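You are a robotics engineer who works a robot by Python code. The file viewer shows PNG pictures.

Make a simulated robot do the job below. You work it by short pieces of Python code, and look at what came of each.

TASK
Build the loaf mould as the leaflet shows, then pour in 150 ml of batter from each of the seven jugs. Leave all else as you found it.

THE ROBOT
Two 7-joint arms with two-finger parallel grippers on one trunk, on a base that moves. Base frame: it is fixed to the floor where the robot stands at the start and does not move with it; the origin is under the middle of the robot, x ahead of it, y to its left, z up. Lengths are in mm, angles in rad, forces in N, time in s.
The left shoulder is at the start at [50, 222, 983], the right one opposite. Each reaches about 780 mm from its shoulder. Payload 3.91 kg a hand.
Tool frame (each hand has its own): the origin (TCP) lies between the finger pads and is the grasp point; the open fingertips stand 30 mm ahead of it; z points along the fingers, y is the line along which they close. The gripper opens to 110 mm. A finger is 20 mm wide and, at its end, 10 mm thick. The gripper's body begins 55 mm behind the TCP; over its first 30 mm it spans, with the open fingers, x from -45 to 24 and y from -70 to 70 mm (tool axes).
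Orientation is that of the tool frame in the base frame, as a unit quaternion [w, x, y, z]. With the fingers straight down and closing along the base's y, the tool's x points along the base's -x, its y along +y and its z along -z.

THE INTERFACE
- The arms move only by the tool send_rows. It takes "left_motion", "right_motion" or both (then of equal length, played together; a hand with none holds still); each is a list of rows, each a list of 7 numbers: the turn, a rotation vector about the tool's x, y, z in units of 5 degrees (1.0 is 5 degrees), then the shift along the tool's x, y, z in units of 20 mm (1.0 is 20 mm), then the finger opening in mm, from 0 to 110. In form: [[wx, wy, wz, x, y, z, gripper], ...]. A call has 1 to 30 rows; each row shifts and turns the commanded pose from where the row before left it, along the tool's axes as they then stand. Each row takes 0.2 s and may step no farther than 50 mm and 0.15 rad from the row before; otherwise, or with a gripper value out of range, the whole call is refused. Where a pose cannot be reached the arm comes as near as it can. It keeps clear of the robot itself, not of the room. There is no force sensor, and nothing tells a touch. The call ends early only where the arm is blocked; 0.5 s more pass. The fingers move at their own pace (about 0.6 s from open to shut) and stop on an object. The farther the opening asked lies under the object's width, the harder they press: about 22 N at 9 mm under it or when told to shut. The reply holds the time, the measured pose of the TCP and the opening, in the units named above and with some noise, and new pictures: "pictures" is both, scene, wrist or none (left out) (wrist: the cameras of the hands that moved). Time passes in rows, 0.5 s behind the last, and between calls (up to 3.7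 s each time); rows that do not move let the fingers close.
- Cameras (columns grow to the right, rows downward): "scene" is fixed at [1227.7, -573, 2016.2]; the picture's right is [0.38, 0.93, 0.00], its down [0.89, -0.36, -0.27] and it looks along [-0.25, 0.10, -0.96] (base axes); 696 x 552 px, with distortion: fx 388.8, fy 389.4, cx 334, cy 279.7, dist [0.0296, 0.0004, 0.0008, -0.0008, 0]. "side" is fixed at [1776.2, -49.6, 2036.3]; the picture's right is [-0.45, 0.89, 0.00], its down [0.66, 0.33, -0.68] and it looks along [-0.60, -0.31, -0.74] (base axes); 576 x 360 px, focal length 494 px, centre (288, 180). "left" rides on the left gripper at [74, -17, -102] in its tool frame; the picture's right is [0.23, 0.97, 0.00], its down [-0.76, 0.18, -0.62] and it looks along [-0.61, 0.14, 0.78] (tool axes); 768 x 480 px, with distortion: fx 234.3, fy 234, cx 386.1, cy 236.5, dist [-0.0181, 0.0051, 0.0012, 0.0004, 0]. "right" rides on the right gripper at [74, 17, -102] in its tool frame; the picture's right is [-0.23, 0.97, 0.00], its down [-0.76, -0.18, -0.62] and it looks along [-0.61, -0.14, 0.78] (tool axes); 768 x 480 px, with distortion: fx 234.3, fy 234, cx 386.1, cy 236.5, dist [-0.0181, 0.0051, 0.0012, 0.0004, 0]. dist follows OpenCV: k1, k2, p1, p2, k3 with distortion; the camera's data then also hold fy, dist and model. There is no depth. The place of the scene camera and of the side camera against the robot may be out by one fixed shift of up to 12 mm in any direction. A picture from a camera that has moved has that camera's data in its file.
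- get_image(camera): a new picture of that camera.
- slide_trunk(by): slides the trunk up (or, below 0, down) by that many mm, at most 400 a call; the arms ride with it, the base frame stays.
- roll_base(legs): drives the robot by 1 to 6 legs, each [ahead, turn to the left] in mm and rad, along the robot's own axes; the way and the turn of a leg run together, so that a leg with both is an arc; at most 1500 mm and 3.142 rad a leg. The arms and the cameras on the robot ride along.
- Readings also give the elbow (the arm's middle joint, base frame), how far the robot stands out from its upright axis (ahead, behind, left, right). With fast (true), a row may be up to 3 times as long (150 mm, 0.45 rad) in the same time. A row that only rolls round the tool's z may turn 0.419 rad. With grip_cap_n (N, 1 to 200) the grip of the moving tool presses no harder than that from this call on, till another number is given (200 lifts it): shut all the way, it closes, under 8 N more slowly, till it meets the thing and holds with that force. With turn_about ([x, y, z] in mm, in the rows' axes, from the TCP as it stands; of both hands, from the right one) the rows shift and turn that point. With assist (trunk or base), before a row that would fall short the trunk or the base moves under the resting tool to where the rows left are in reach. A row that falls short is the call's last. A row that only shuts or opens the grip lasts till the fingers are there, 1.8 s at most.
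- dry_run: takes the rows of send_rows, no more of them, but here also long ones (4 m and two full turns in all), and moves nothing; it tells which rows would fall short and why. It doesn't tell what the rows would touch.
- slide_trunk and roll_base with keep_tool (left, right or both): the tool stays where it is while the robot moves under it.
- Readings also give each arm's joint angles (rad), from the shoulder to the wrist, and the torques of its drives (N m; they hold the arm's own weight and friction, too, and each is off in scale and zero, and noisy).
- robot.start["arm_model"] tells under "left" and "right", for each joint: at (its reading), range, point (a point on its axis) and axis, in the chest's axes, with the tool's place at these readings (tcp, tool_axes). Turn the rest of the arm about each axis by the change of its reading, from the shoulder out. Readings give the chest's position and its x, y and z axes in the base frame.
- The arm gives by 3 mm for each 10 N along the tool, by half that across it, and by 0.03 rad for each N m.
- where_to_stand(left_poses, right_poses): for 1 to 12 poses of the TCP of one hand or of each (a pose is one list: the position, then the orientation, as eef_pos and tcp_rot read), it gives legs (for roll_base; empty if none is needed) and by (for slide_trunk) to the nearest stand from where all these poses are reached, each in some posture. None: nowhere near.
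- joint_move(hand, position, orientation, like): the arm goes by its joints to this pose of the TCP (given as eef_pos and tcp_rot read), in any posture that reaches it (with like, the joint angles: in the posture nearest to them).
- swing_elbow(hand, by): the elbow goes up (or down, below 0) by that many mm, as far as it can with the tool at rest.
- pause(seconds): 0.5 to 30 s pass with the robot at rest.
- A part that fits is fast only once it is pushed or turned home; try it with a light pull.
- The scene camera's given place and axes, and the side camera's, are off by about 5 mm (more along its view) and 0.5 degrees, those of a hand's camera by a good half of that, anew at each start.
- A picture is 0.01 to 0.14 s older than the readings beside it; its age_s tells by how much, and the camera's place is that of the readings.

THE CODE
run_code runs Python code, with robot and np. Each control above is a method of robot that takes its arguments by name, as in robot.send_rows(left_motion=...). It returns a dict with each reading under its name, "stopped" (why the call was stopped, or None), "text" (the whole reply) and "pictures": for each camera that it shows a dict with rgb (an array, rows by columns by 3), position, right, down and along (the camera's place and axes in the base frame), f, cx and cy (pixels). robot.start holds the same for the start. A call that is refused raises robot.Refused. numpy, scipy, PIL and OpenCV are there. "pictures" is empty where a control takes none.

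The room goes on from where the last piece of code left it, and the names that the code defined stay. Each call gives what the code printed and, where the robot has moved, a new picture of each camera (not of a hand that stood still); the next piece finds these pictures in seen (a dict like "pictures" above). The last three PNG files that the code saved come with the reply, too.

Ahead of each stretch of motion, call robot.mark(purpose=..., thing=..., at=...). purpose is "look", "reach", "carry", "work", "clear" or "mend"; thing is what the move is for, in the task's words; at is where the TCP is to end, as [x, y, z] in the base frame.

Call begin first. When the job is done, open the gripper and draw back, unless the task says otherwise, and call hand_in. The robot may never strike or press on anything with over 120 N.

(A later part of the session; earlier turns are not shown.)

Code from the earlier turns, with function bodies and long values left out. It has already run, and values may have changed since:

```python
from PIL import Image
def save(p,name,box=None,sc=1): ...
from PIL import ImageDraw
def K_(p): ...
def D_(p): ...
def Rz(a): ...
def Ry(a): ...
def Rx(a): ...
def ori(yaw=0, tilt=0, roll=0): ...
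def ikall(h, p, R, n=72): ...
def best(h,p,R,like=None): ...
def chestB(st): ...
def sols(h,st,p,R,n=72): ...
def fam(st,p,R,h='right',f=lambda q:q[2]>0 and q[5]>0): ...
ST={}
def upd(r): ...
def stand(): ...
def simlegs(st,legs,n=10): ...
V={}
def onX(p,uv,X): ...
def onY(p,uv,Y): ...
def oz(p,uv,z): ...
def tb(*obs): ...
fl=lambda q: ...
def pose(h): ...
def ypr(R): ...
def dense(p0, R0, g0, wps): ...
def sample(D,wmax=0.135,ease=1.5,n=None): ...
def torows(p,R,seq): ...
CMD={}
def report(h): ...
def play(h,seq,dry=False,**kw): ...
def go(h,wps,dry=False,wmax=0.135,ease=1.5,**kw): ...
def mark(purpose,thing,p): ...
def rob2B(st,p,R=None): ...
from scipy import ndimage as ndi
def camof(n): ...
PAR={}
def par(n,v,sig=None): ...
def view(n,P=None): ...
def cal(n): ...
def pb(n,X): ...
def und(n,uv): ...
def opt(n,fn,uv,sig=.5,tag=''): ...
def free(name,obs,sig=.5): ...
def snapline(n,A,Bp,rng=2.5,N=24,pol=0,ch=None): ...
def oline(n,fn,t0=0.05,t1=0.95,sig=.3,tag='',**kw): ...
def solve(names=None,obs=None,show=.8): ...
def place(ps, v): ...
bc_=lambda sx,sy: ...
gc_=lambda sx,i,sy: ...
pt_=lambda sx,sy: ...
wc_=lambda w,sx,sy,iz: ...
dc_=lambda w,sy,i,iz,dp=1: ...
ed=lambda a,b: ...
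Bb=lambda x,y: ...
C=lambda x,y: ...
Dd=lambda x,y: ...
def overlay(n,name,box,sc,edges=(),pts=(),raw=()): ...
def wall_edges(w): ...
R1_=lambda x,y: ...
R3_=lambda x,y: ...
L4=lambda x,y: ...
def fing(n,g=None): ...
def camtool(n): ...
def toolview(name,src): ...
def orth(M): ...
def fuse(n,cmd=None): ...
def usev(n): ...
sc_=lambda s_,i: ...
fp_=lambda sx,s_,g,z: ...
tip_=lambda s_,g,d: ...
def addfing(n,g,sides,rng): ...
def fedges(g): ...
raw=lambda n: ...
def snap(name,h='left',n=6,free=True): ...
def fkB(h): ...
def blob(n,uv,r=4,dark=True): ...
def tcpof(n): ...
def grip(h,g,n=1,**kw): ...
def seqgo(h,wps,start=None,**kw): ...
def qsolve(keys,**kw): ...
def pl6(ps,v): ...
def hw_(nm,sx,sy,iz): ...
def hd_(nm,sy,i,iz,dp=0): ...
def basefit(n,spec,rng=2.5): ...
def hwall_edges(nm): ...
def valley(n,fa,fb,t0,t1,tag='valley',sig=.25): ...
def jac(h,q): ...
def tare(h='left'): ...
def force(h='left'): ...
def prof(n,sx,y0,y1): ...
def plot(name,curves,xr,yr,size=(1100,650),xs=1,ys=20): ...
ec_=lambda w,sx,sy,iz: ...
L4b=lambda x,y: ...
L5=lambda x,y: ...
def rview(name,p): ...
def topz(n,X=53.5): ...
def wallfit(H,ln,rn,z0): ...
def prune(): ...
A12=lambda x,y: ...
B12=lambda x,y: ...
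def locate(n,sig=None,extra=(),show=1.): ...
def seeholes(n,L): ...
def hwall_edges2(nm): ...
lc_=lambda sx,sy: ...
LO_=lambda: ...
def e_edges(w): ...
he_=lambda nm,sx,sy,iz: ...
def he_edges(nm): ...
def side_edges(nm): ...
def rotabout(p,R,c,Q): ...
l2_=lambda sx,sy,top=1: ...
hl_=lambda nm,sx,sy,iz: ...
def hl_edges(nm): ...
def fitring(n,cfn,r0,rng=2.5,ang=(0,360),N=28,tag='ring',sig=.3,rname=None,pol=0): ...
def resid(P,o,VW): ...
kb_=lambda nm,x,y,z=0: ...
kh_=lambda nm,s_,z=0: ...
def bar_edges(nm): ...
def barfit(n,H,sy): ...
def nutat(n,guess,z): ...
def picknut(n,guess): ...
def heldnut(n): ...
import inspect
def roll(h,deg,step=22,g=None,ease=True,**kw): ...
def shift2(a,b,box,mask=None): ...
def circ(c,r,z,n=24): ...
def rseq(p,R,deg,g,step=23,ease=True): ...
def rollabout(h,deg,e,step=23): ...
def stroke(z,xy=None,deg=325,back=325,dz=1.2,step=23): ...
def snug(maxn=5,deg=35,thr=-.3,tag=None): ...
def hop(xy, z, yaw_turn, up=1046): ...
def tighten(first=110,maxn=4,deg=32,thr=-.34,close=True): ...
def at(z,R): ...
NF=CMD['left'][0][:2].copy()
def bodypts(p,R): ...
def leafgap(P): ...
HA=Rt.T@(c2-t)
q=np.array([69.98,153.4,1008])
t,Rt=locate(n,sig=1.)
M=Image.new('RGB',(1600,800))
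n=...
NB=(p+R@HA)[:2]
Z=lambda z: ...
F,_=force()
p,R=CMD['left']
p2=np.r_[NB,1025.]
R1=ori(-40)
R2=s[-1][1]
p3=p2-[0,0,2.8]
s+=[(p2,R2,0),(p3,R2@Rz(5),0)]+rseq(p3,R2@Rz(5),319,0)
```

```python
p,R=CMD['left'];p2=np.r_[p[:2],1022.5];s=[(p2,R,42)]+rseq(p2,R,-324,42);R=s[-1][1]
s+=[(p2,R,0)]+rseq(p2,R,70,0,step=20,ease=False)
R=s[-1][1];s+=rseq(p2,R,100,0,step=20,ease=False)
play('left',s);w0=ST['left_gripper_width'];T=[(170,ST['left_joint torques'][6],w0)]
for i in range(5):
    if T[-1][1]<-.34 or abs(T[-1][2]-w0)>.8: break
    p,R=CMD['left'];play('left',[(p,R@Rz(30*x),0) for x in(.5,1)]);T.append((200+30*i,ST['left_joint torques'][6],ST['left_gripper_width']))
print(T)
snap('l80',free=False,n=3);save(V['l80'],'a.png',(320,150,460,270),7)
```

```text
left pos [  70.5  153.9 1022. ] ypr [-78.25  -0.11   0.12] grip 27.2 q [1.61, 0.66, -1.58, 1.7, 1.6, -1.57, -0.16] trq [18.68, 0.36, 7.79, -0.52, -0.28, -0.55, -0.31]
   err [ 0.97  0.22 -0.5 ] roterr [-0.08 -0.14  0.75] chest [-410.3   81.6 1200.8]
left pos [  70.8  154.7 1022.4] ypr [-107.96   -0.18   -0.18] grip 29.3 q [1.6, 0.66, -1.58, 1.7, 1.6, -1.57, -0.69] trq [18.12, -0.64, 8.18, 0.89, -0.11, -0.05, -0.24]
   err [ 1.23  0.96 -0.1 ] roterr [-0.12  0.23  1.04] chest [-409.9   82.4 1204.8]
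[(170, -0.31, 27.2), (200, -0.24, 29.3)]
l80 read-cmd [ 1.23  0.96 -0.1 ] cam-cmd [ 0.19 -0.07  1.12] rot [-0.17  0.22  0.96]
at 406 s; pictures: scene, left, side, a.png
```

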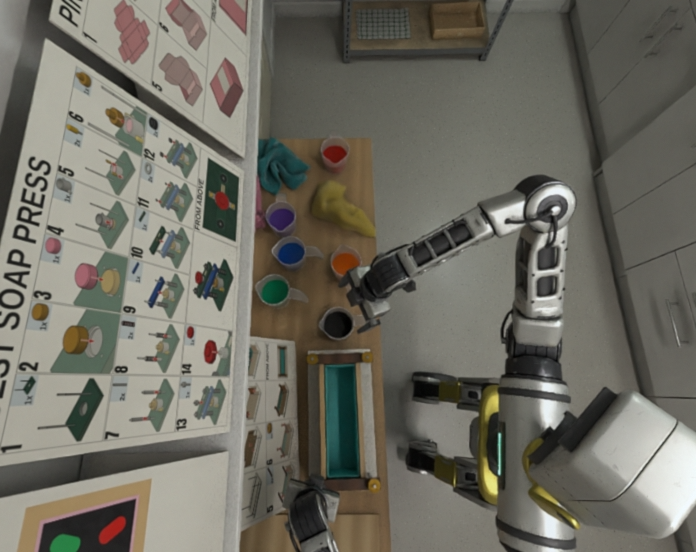

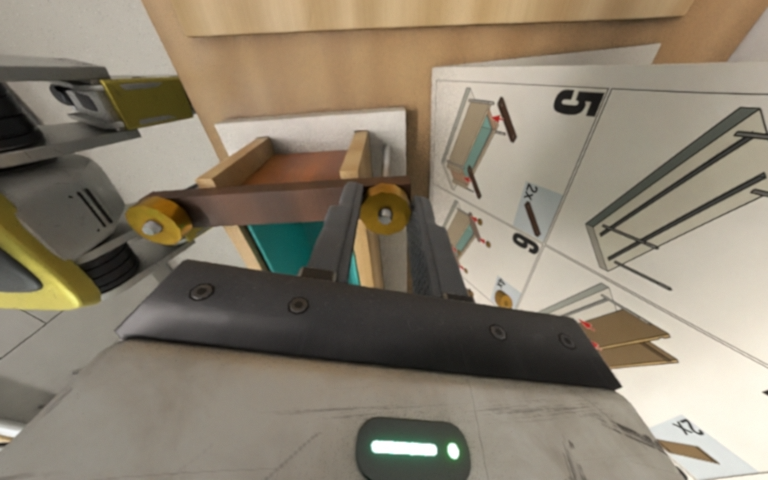

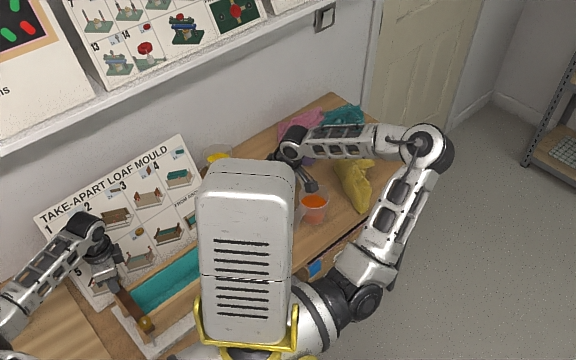

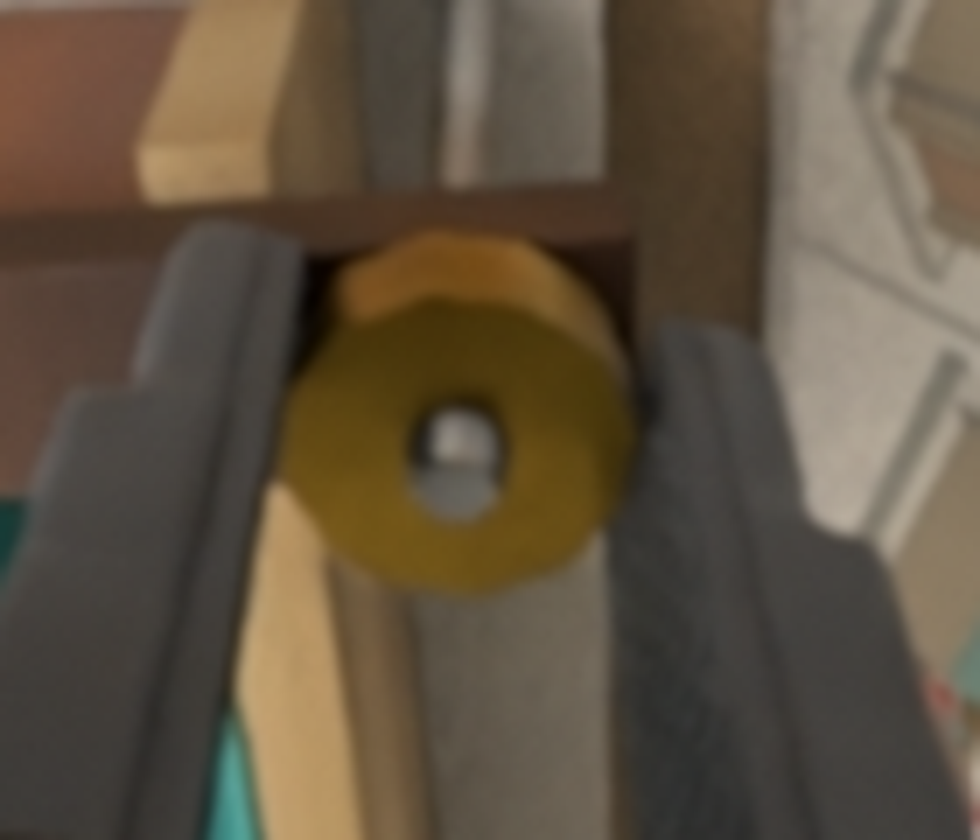

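```python
mark('reach','nut',[-72,153.2,1022.5])
s=hop(NF,1022.5,92)
play('left',s);tare()
snap('l81',n=3);save(V['l81'],'b.png',(320,150,460,270),7)
uv=blob('l81',(385,213),9);print(uv,ST["left joints allow a turn about the tool's z of"])
mark('work','nut',[-72,153.2,1022.5])
tighten(first=130,deg=30,thr=-.33)
snap('l82',free=False,n=3);save(V['l82'],'a.png',(320,150,460,270),7)
```

```text
left pos [ -71.6  153.2 1023. ] ypr [-16.56  -0.1    0.21] grip 44.4 q [1.66, 0.76, -1.62, 2.25, 1.63, -1.54, 1.37] trq [12.7, -0.59, 5.97, -0.13, 0.08, 0.04, -0.12]
   err [ 0.53 -0.73  0.5 ] roterr [ 0.17 -0.16  0.44] chest [-409.7   81.2 1200.5]
l81 read-cmd [ 0.53 -0.73  0.5 ] cam-cmd [ 1.66 -0.18  2.8 ] rot [ 0.19 -0.16  0.46]
[378.73 204.53] [4.363, -1.571]
left pos [ -71.8  153.6 1022.7] ypr [-146.14   -0.3    -0.2 ] grip 27.7 q [1.62, 0.76, -1.59, 2.25, 1.61, -1.56, -0.89] trq [13.22, -0.25, 6.76, -0.31, -0.51, 0.09, -0.41]
   err [ 0.26 -0.3   0.2 ] roterr [-0.    0.36  0.86] chest [-410.    81.7 1203.5]
[(130, -0.41, 27.7)]
l82 read-cmd [ 0.26 -0.3   0.2 ] cam-cmd [-0.3  -0.17  0.94] rot [0.02 0.33 0.88]
at 412 s; pictures: scene, left, side, b.png, a.png
```

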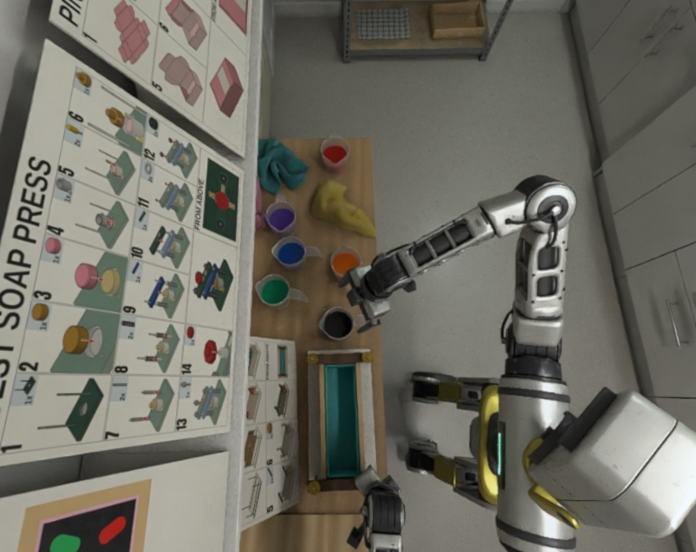

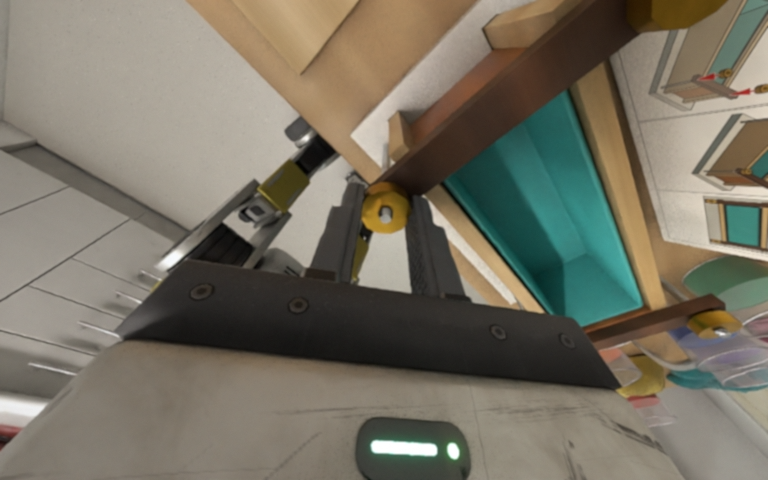

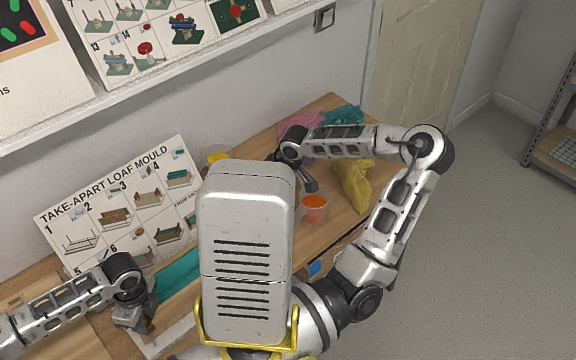

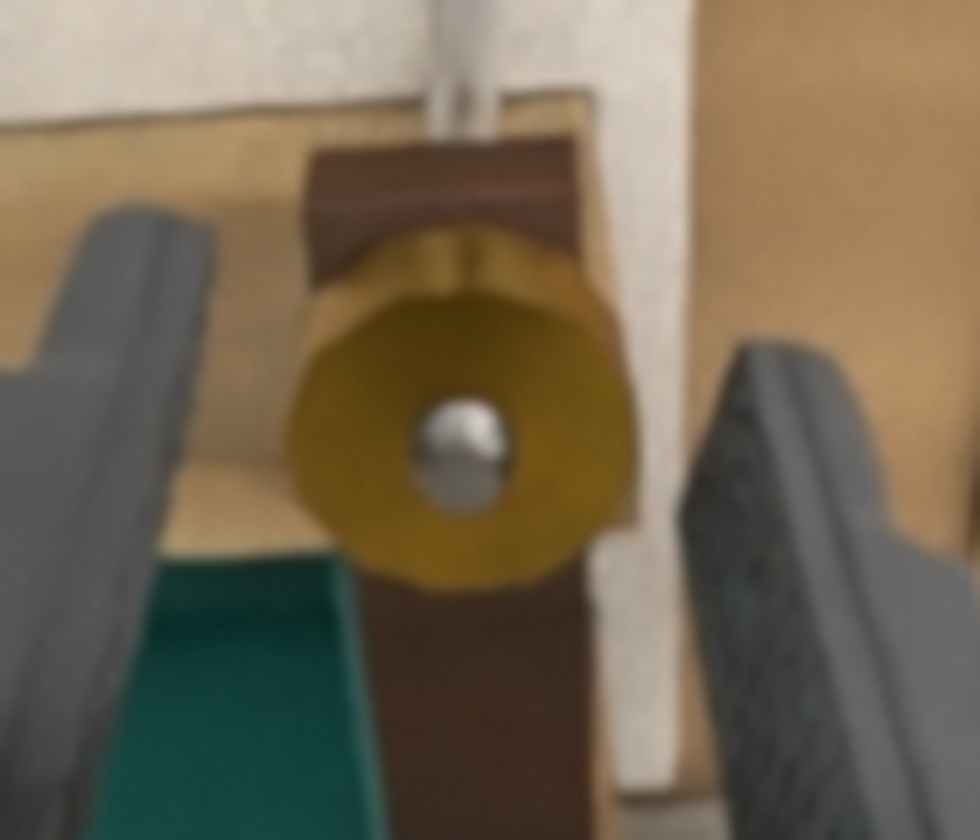

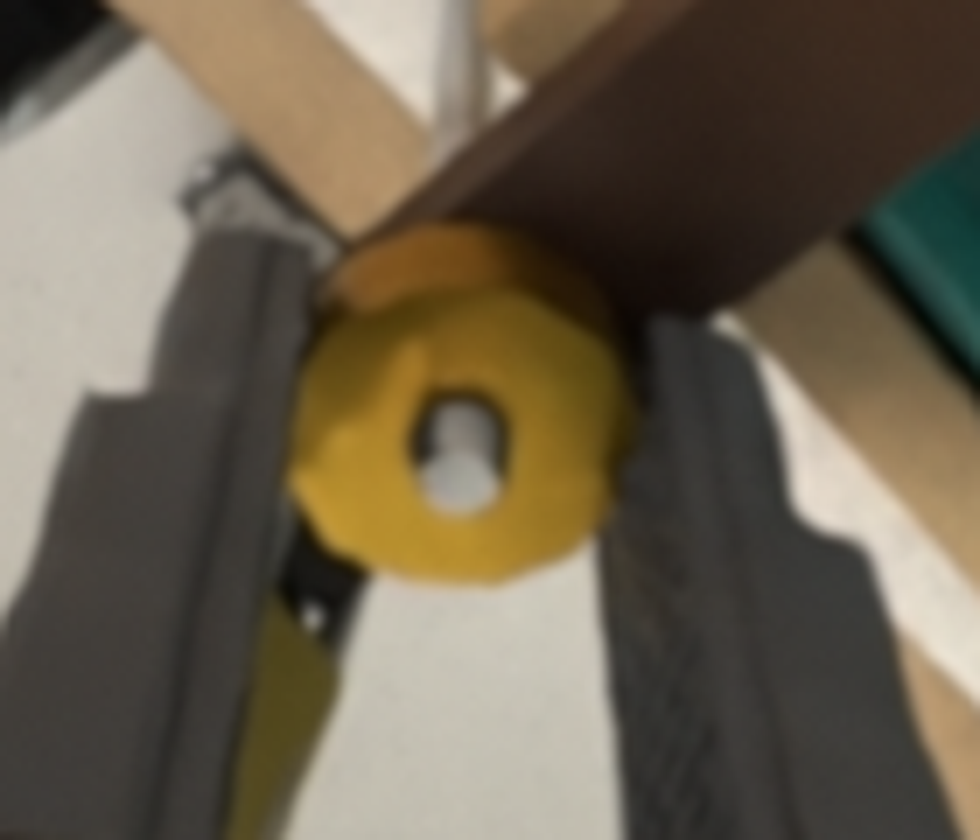

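```python
def crop(n,box,sc): return Image.fromarray(V[n]['rgb']).crop(box).resize((int((box[2]-box[0])*sc),int((box[3]-box[1])*sc)),Image.LANCZOS)
def sheet(items,name,cols=2):
    ims=[crop(*i) for i in items];w=max(i.width for i in ims);h=max(i.height for i in ims);M=Image.new('RGB',(w*cols,h*(-(-len(ims)//cols))))
    for k,i in enumerate(ims): M.paste(i,((k%cols)*w,(k//cols)*h))
    M.save(name)
crop('l51',(0,0,380,260),4).save('a.png')
crop('l69',(430,120,768,380),4.5).save('b.png')
crop('l58',(420,170,768,380),4.4).save('c.png')
```

```text
at 412 s; pictures: a.png, b.png, c.png
```

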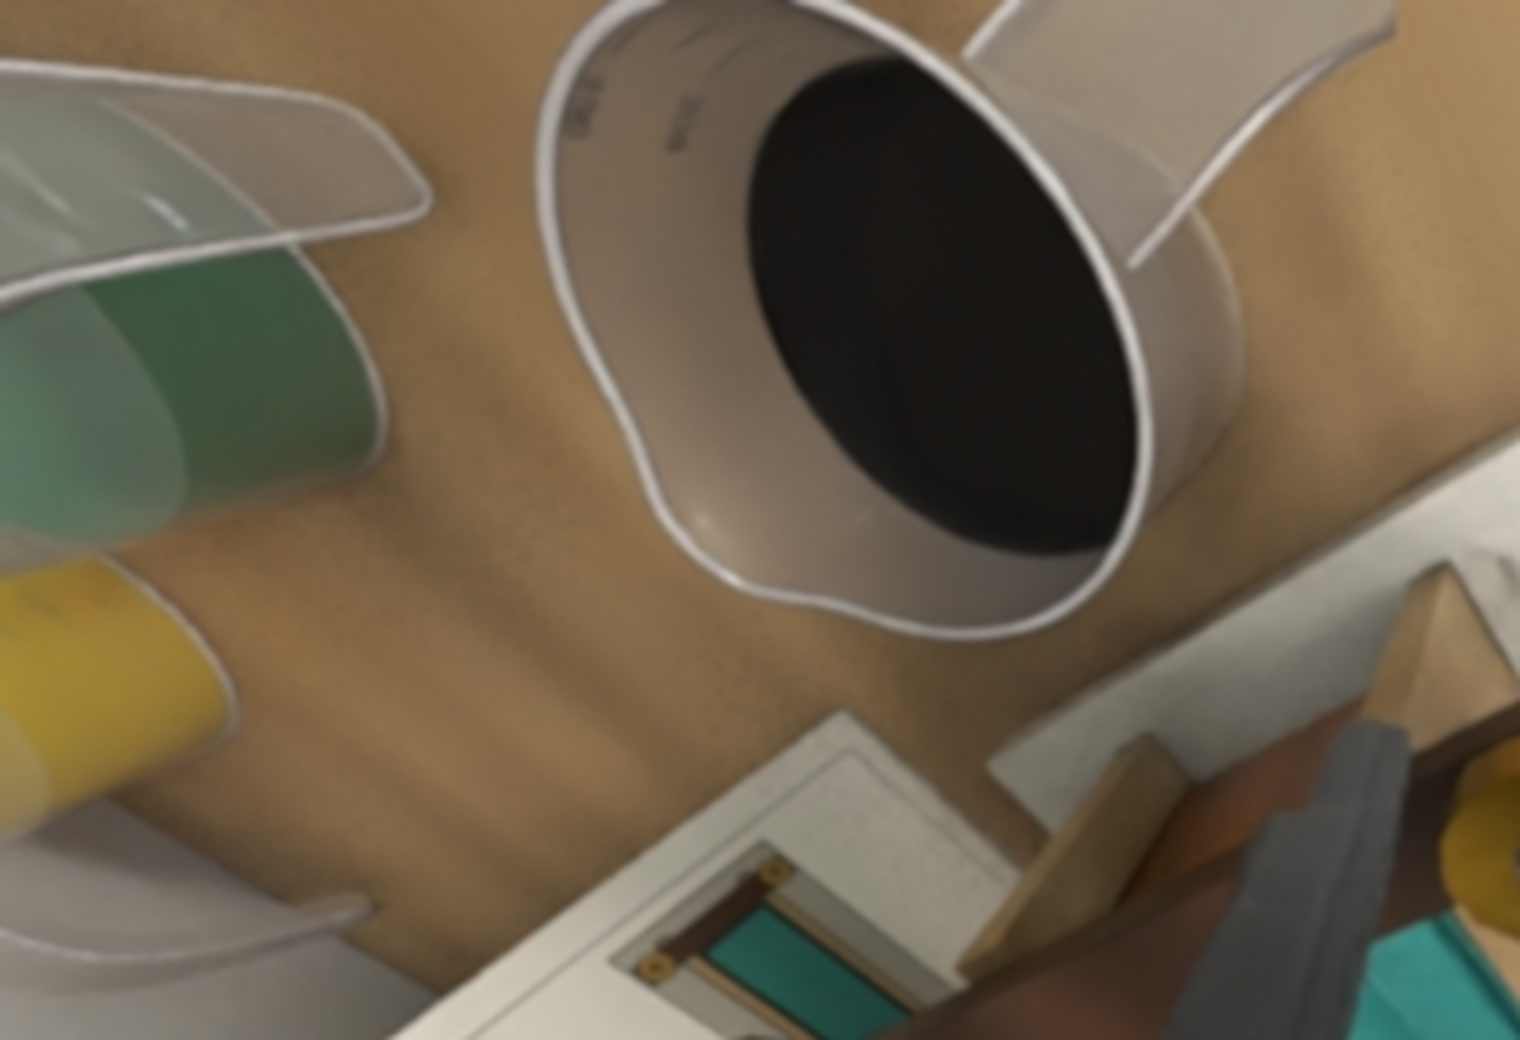

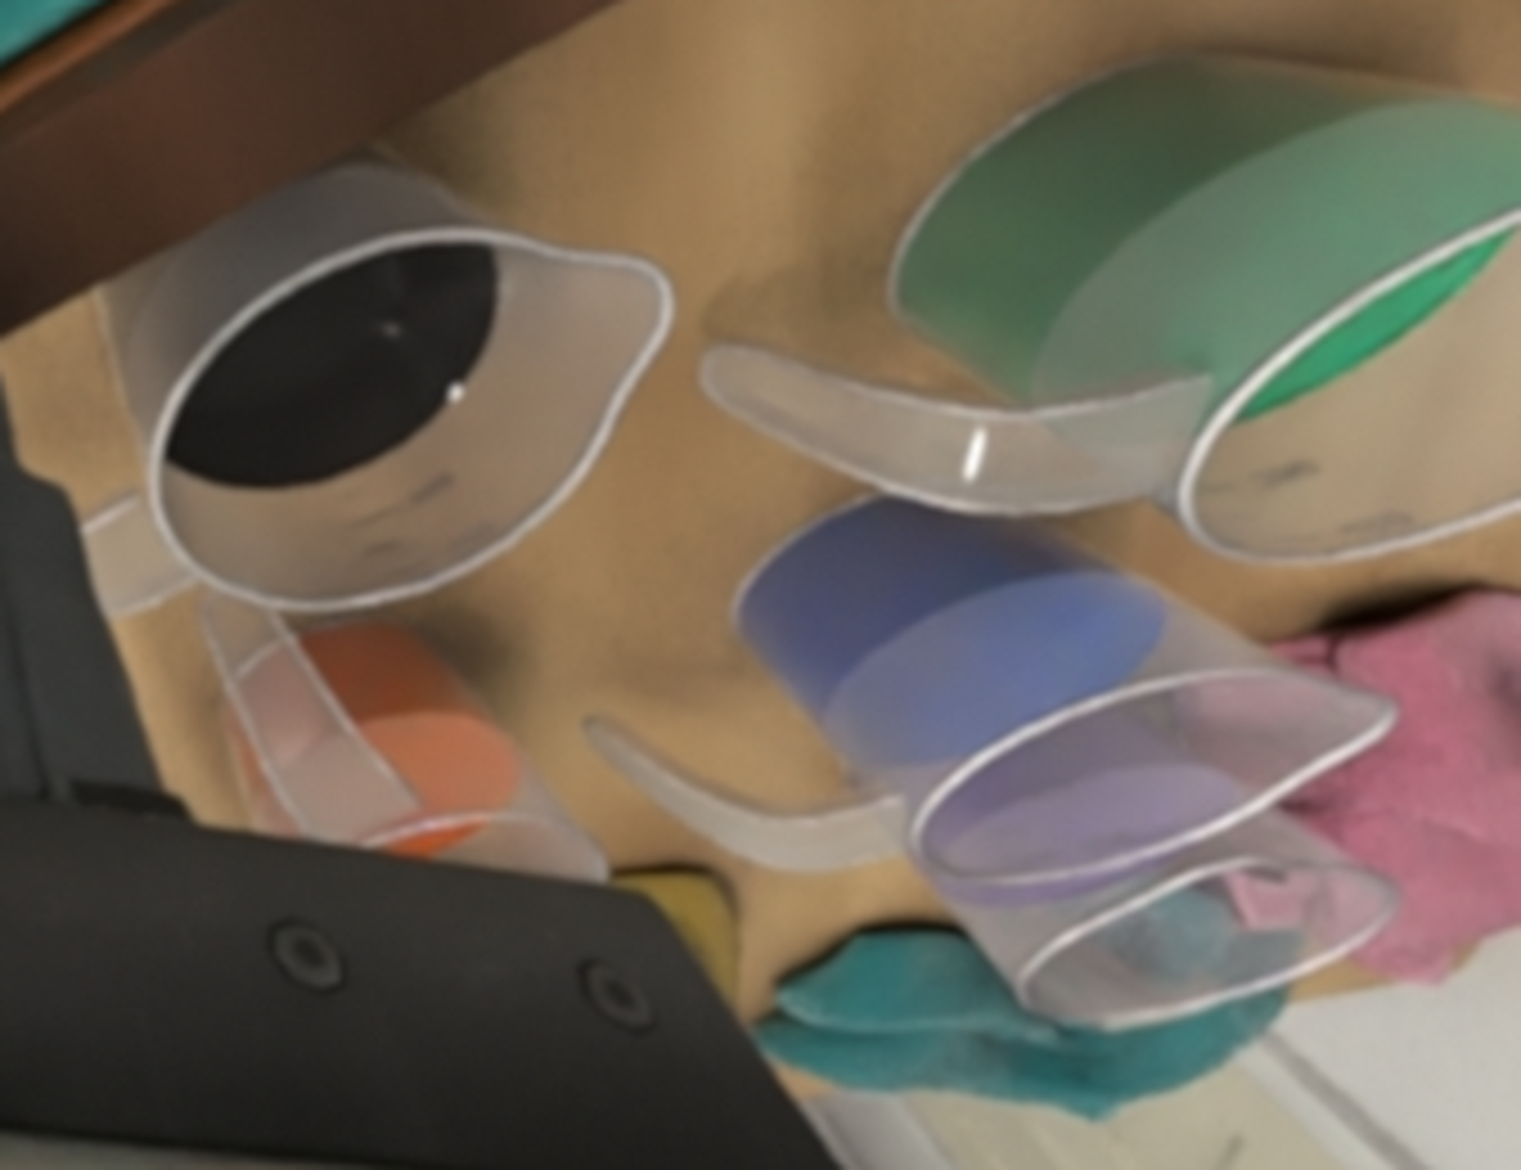

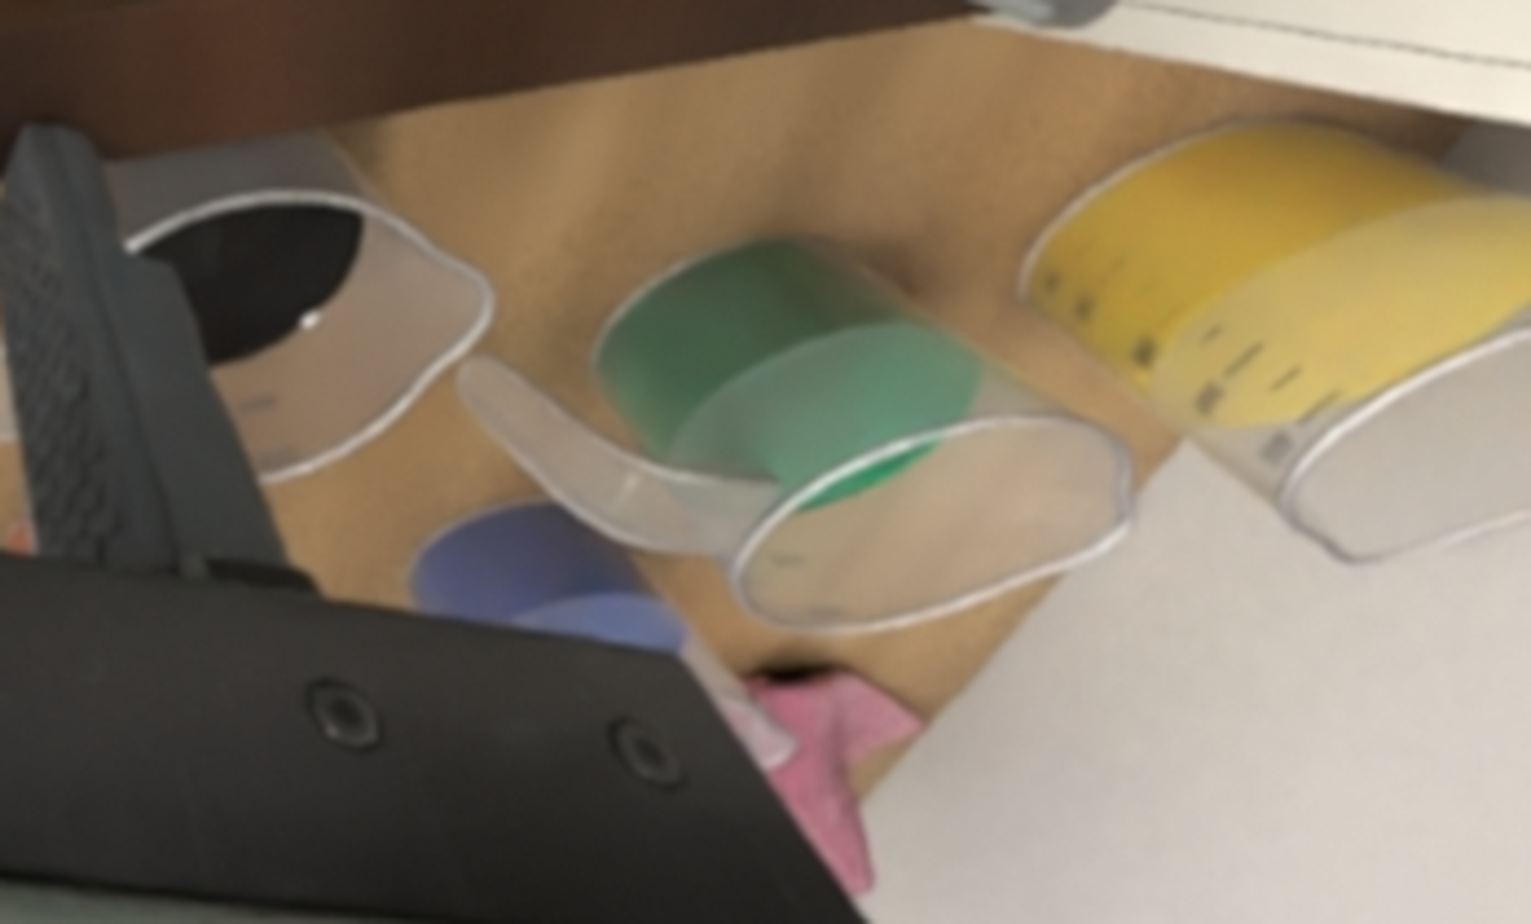

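```python
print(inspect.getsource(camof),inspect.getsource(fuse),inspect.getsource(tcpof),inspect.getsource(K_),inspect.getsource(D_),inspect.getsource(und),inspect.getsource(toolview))
def prj(n,X,VW=None):
    o,R=VW[n] if VW else view(n);p=V[n];Xc=(np.atleast_2d(X)-o)@R;x=Xc[:,0]/Xc[:,2];y=Xc[:,1]/Xc[:,2];k=D_(p);r2=x*x+y*y
    f=1+k[0]*r2+k[1]*r2*r2;K=K_(p)
    return np.c_[K[0,0]*(x*f+2*k[2]*x*y+k[3]*(r2+2*x*x))+K[0,2],K[1,1]*(y*f+k[2]*(r2+2*y*y)+2*k[3]*x*y)+K[1,2]]
# jug shape: rim z, rim radius, spout bulge, spout half width (deg), spout dz, bottom outer radius, wall
par('js',[947,42,9,30,0,37],[10,5,5,15,3,5])
JN=['black','orange','green','blue','purple','red','yellow']
for nm,v in zip(JN,[(0,-252,0),(-28,-425,-80),(180,-345,-20),(130,-460,-8),(160,-570,95),(-8,-792,90),(300,-330,-100)]): par('j_'+nm,v,[30,30,30]);par('lv_'+nm,[908.],[15])
def bump(a,w):
    a=(a+180)%360-180;return np.where(abs(a)<w,np.cos(a/w*np.pi/2)**2,0)
def jloc(P,nm,a,r,z):
    j=P['j_'+nm];t=np.radians(a+j[2]);return np.c_[j[0]+r*np.cos(t),j[1]+r*np.sin(t),z+0*t]
def c_rim(nm): return lambda P,a:jloc(P,nm,a,P['js'][1]+P['js'][2]*bump(a,P['js'][3]),P['js'][0]+P['js'][4]*bump(a,P['js'][3]))
def c_bot(nm): return lambda P,a:jloc(P,nm,a,P['js'][5],863.5)
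par('jl',[38.5,.06],[3,.03])
def c_liq(nm): return lambda P,a:jloc(P,nm,a,P['jl'][0]+P['jl'][1]*(P['lv_'+nm][0]-908),P['lv_'+nm][0])
def segs(fn,a0=0,a1=360,n=72): 
    X=fn(PAR,np.linspace(a0,a1,n+1));return X
def jover(n,nms,box,sc,raw=()):
    im=crop(n,box,sc);d=ImageDraw.Draw(im);T=lambda uv:(np.array(uv)+.5-np.array(box[:2]))*sc
    for nm in nms:
        for fn,col in((c_rim,'cyan'),(c_bot,'lime'),(c_liq,'magenta')): d.line([tuple(x) for x in T(prj(n,segs(fn(nm))))],fill=col)
    for q in raw:
        u,v=T(q);d.ellipse([u-1.5,v-1.5,u+1.5,v+1.5],fill='red')
    return im
def jbox(n,nm,m=12):
    U=np.vstack([prj(n,segs(f(nm))) for f in(c_rim,c_bot)]);c=(U.min(0)+U.max(0))/2;h=(U.max(0)-U.min(0)).max()/2+m
    return tuple(int(x) for x in(c[0]-h,c[1]-h,c[0]-h+2*h,c[1]-h+2*h))
def jsheet(items,name,cols=3,size=500,raws=None):
    M=Image.new('RGB',(size*cols,size*(-(-len(items)//cols))))
    for k,(n,nm) in enumerate(items):
        b=jbox(n,nm);raw=[u for o in JO if o['n']==n and o['nm']==nm for u in o['uv']]
        im=jover(n,[nm],b,size/(b[2]-b[0]),raw);ImageDraw.Draw(im).text((3,3),'%s %s %s'%(n,nm,b),fill='yellow');M.paste(im,((k%cols)*size,(k//cols)*size))
    M.save(name)
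JO=[]
jsheet([(n,'black') for n in('l45','l63','l65','l67_2','l69','r70')],'a.png')
```

```text
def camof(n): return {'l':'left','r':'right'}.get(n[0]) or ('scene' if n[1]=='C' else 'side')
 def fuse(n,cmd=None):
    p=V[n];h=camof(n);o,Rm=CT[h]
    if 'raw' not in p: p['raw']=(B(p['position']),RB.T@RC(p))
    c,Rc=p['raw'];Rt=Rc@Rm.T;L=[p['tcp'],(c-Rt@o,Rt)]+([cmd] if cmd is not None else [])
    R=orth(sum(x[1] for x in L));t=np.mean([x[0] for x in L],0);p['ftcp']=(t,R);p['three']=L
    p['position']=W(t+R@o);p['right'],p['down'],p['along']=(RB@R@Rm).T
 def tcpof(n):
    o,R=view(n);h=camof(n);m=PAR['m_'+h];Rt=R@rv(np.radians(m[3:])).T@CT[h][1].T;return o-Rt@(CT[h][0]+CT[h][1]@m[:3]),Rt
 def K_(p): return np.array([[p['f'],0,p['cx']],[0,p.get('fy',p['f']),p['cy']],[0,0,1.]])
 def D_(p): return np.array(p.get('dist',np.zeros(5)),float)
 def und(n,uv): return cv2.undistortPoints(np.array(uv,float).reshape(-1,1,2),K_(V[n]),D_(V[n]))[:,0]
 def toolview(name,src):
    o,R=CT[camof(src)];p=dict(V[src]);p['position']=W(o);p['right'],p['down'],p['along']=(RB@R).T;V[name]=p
at 412 s; pictures: a.png
```

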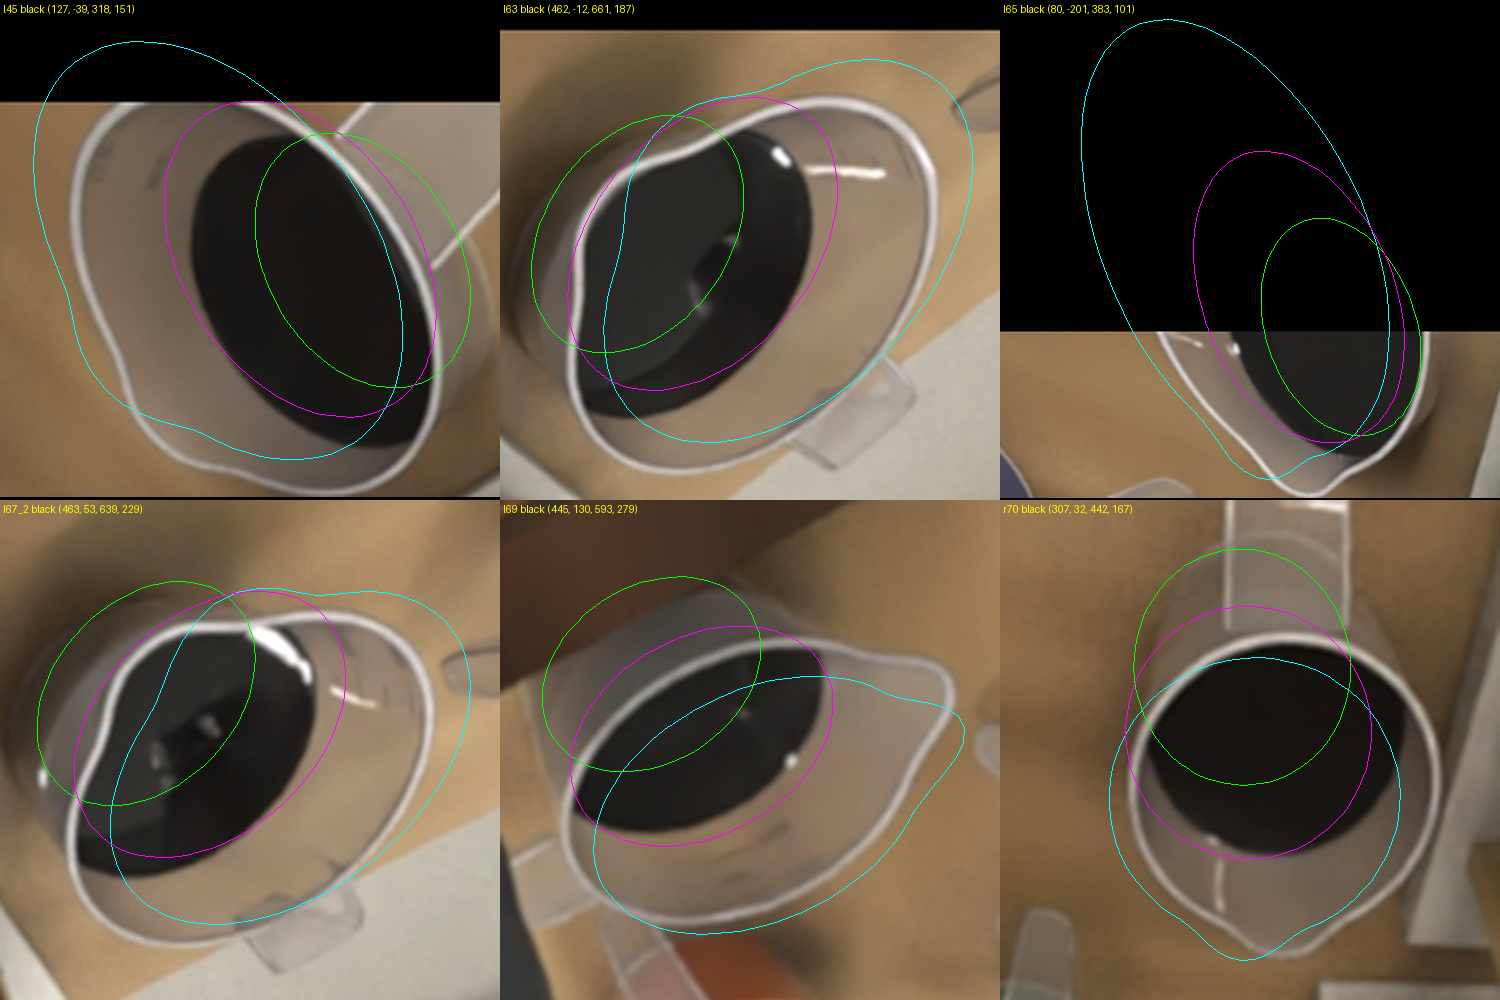

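```python
from scipy.optimize import minimize
RID={}
def ridge(n,s=1.0):
    if (n,s) not in RID:
        g=V[n]['rgb'].astype(float).min(2);RID[n,s]=np.clip(ndi.gaussian_filter(g,.7)-ndi.median_filter(g,9),0,40)
        RID[n,s]=ndi.gaussian_filter(RID[n,s],s)
    return RID[n,s]
def coarse(nm,views,shape=False,span=20):
    VW={n:view(n) for n in views};a=np.linspace(0,360,90,endpoint=False)
    def sc(x,s):
        P=dict(PAR);P['j_'+nm]=x[:3]
        if shape: P['js']=np.r_[x[3:6],PAR['js'][3:]]
        X=c_rim(nm)(P,a);t=0
        for n in views:
            U=prj(n,X,VW);t+=ndi.map_coordinates(ridge(n,s),[U[:,1],U[:,0]],order=1).mean()
        return -t
    x0=np.r_[PAR['j_'+nm],PAR['js'][:3]]
    g=[(sc(x0+[dx,dy,0,0,0,0],2.),dx,dy) for dx in range(-span,span+1,3) for dy in range(-span,span+1,3)];_,dx,dy=min(g);x0=x0+[dx,dy,0,0,0,0]
    k=6 if shape else 3
    for s in(2.,1.):
        r=minimize(lambda x:sc(np.r_[x,x0[k:]],s),x0[:k],method='Nelder-Mead',options=dict(initial_simplex=np.vstack([x0[:k],x0[:k]+np.diag([2,2,8,3,1.5,2][:k])])));x0[:k]=r.x
    PAR['j_'+nm]=x0[:3].copy()
    if shape: PAR['js'][:3]=x0[3:6]
    print(nm,x0.round(1),round(r.fun/len(views),1))
BV=['l45','l51','l62','l63','l65','l67_2','l69','l58','r70']
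coarse('black',BV,True)
jsheet([(n,'black') for n in('l45','l63','l65','l67_2','l69','r70')],'a.png')
```

```text
black [  -1.4 -242.7    6.7  945.1   44.     9. ] -20.2
at 412 s; pictures: a.png
```

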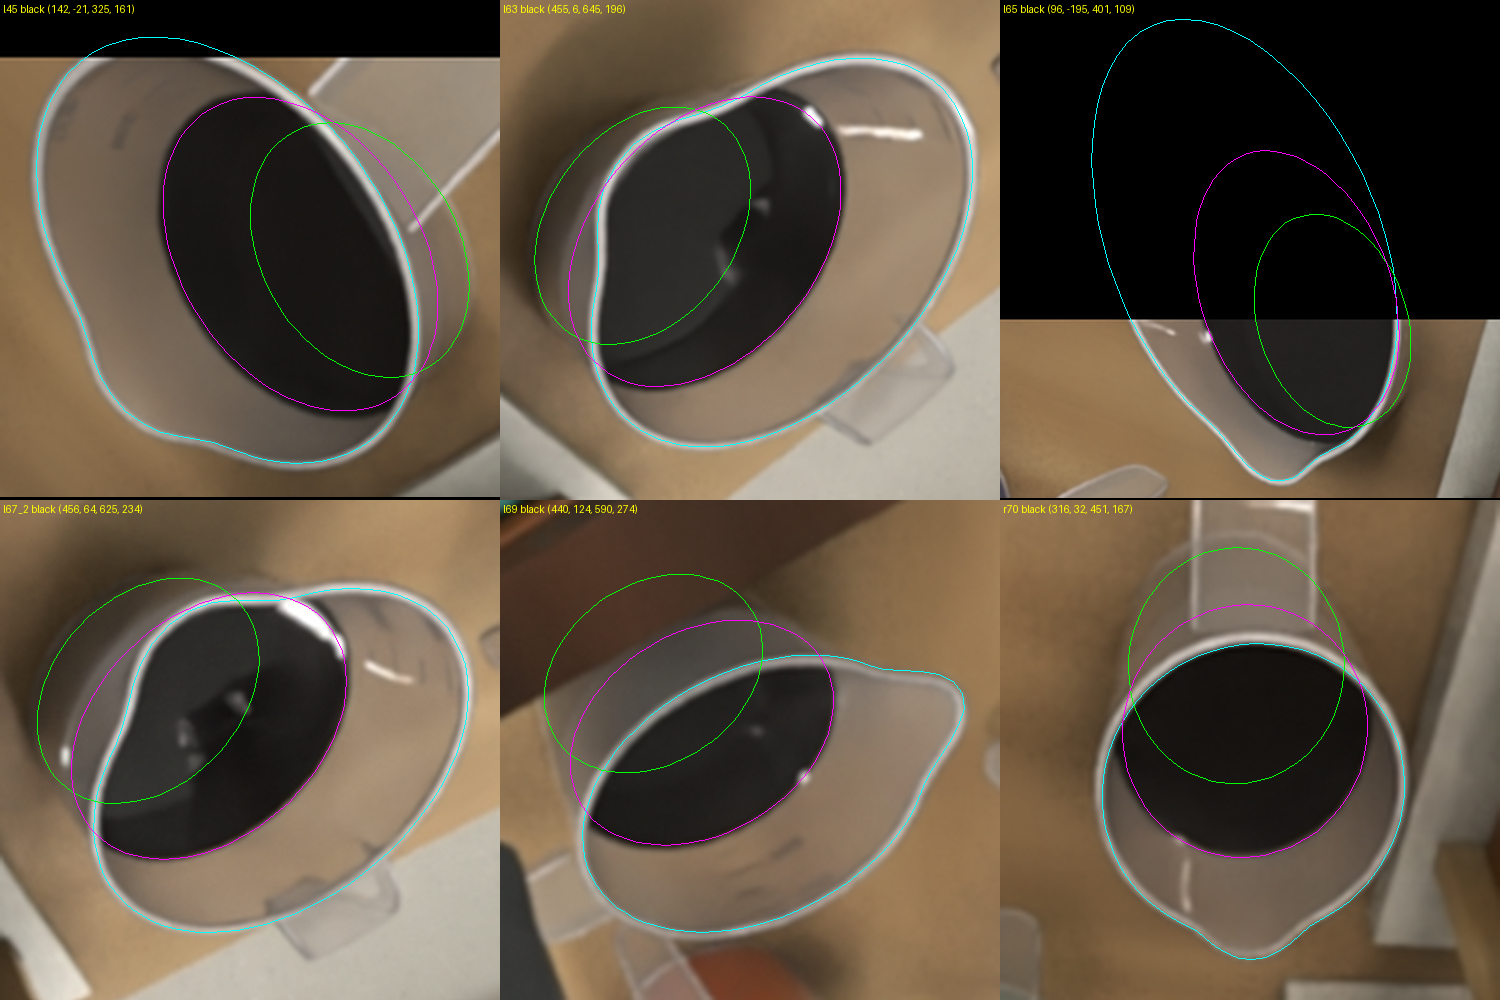

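```python
JV=dict(black=BV,orange=['r70','l68','r51','r3','SC0','r13'],green=['l58','l65','l69','r70','r51','SC0'],blue=['l69','r70','r51','SC0','r3'],purple=['r70','l69','r51','SC0','SD0','r3'],red=['SC0','SD0','r51','r3','r13'],yellow=['l58','l66_2','SD0','l65','r70'])
for nm in JN[1:]: coarse(nm,JV[nm],span=27)
jsheet([(n,nm) for nm in('orange','green','blue') for n in JV[nm][:4]],'a.png',4,390)
jsheet([(n,nm) for nm in('purple','red','yellow') for n in JV[nm][:4]],'b.png',4,390)
```

```text
orange [ -32.  -422.1  -80.5  945.1   44.     9. ] -15.3
green [ 178.5 -343.7  -13.9  945.1   44.     9. ] -11.9
blue [ 130.3 -460.6   -2.1  945.1   44.     9. ] -10.5
purple [ 158.4 -574.7   85.3  945.1   44.     9. ] -11.9
red [ -10.4 -794.9   89.1  945.1   44.     9. ] -9.7
yellow [ 303.4 -325.8  -84.9  945.1   44.     9. ] -4.0
at 412 s; pictures: a.png, b.png
```

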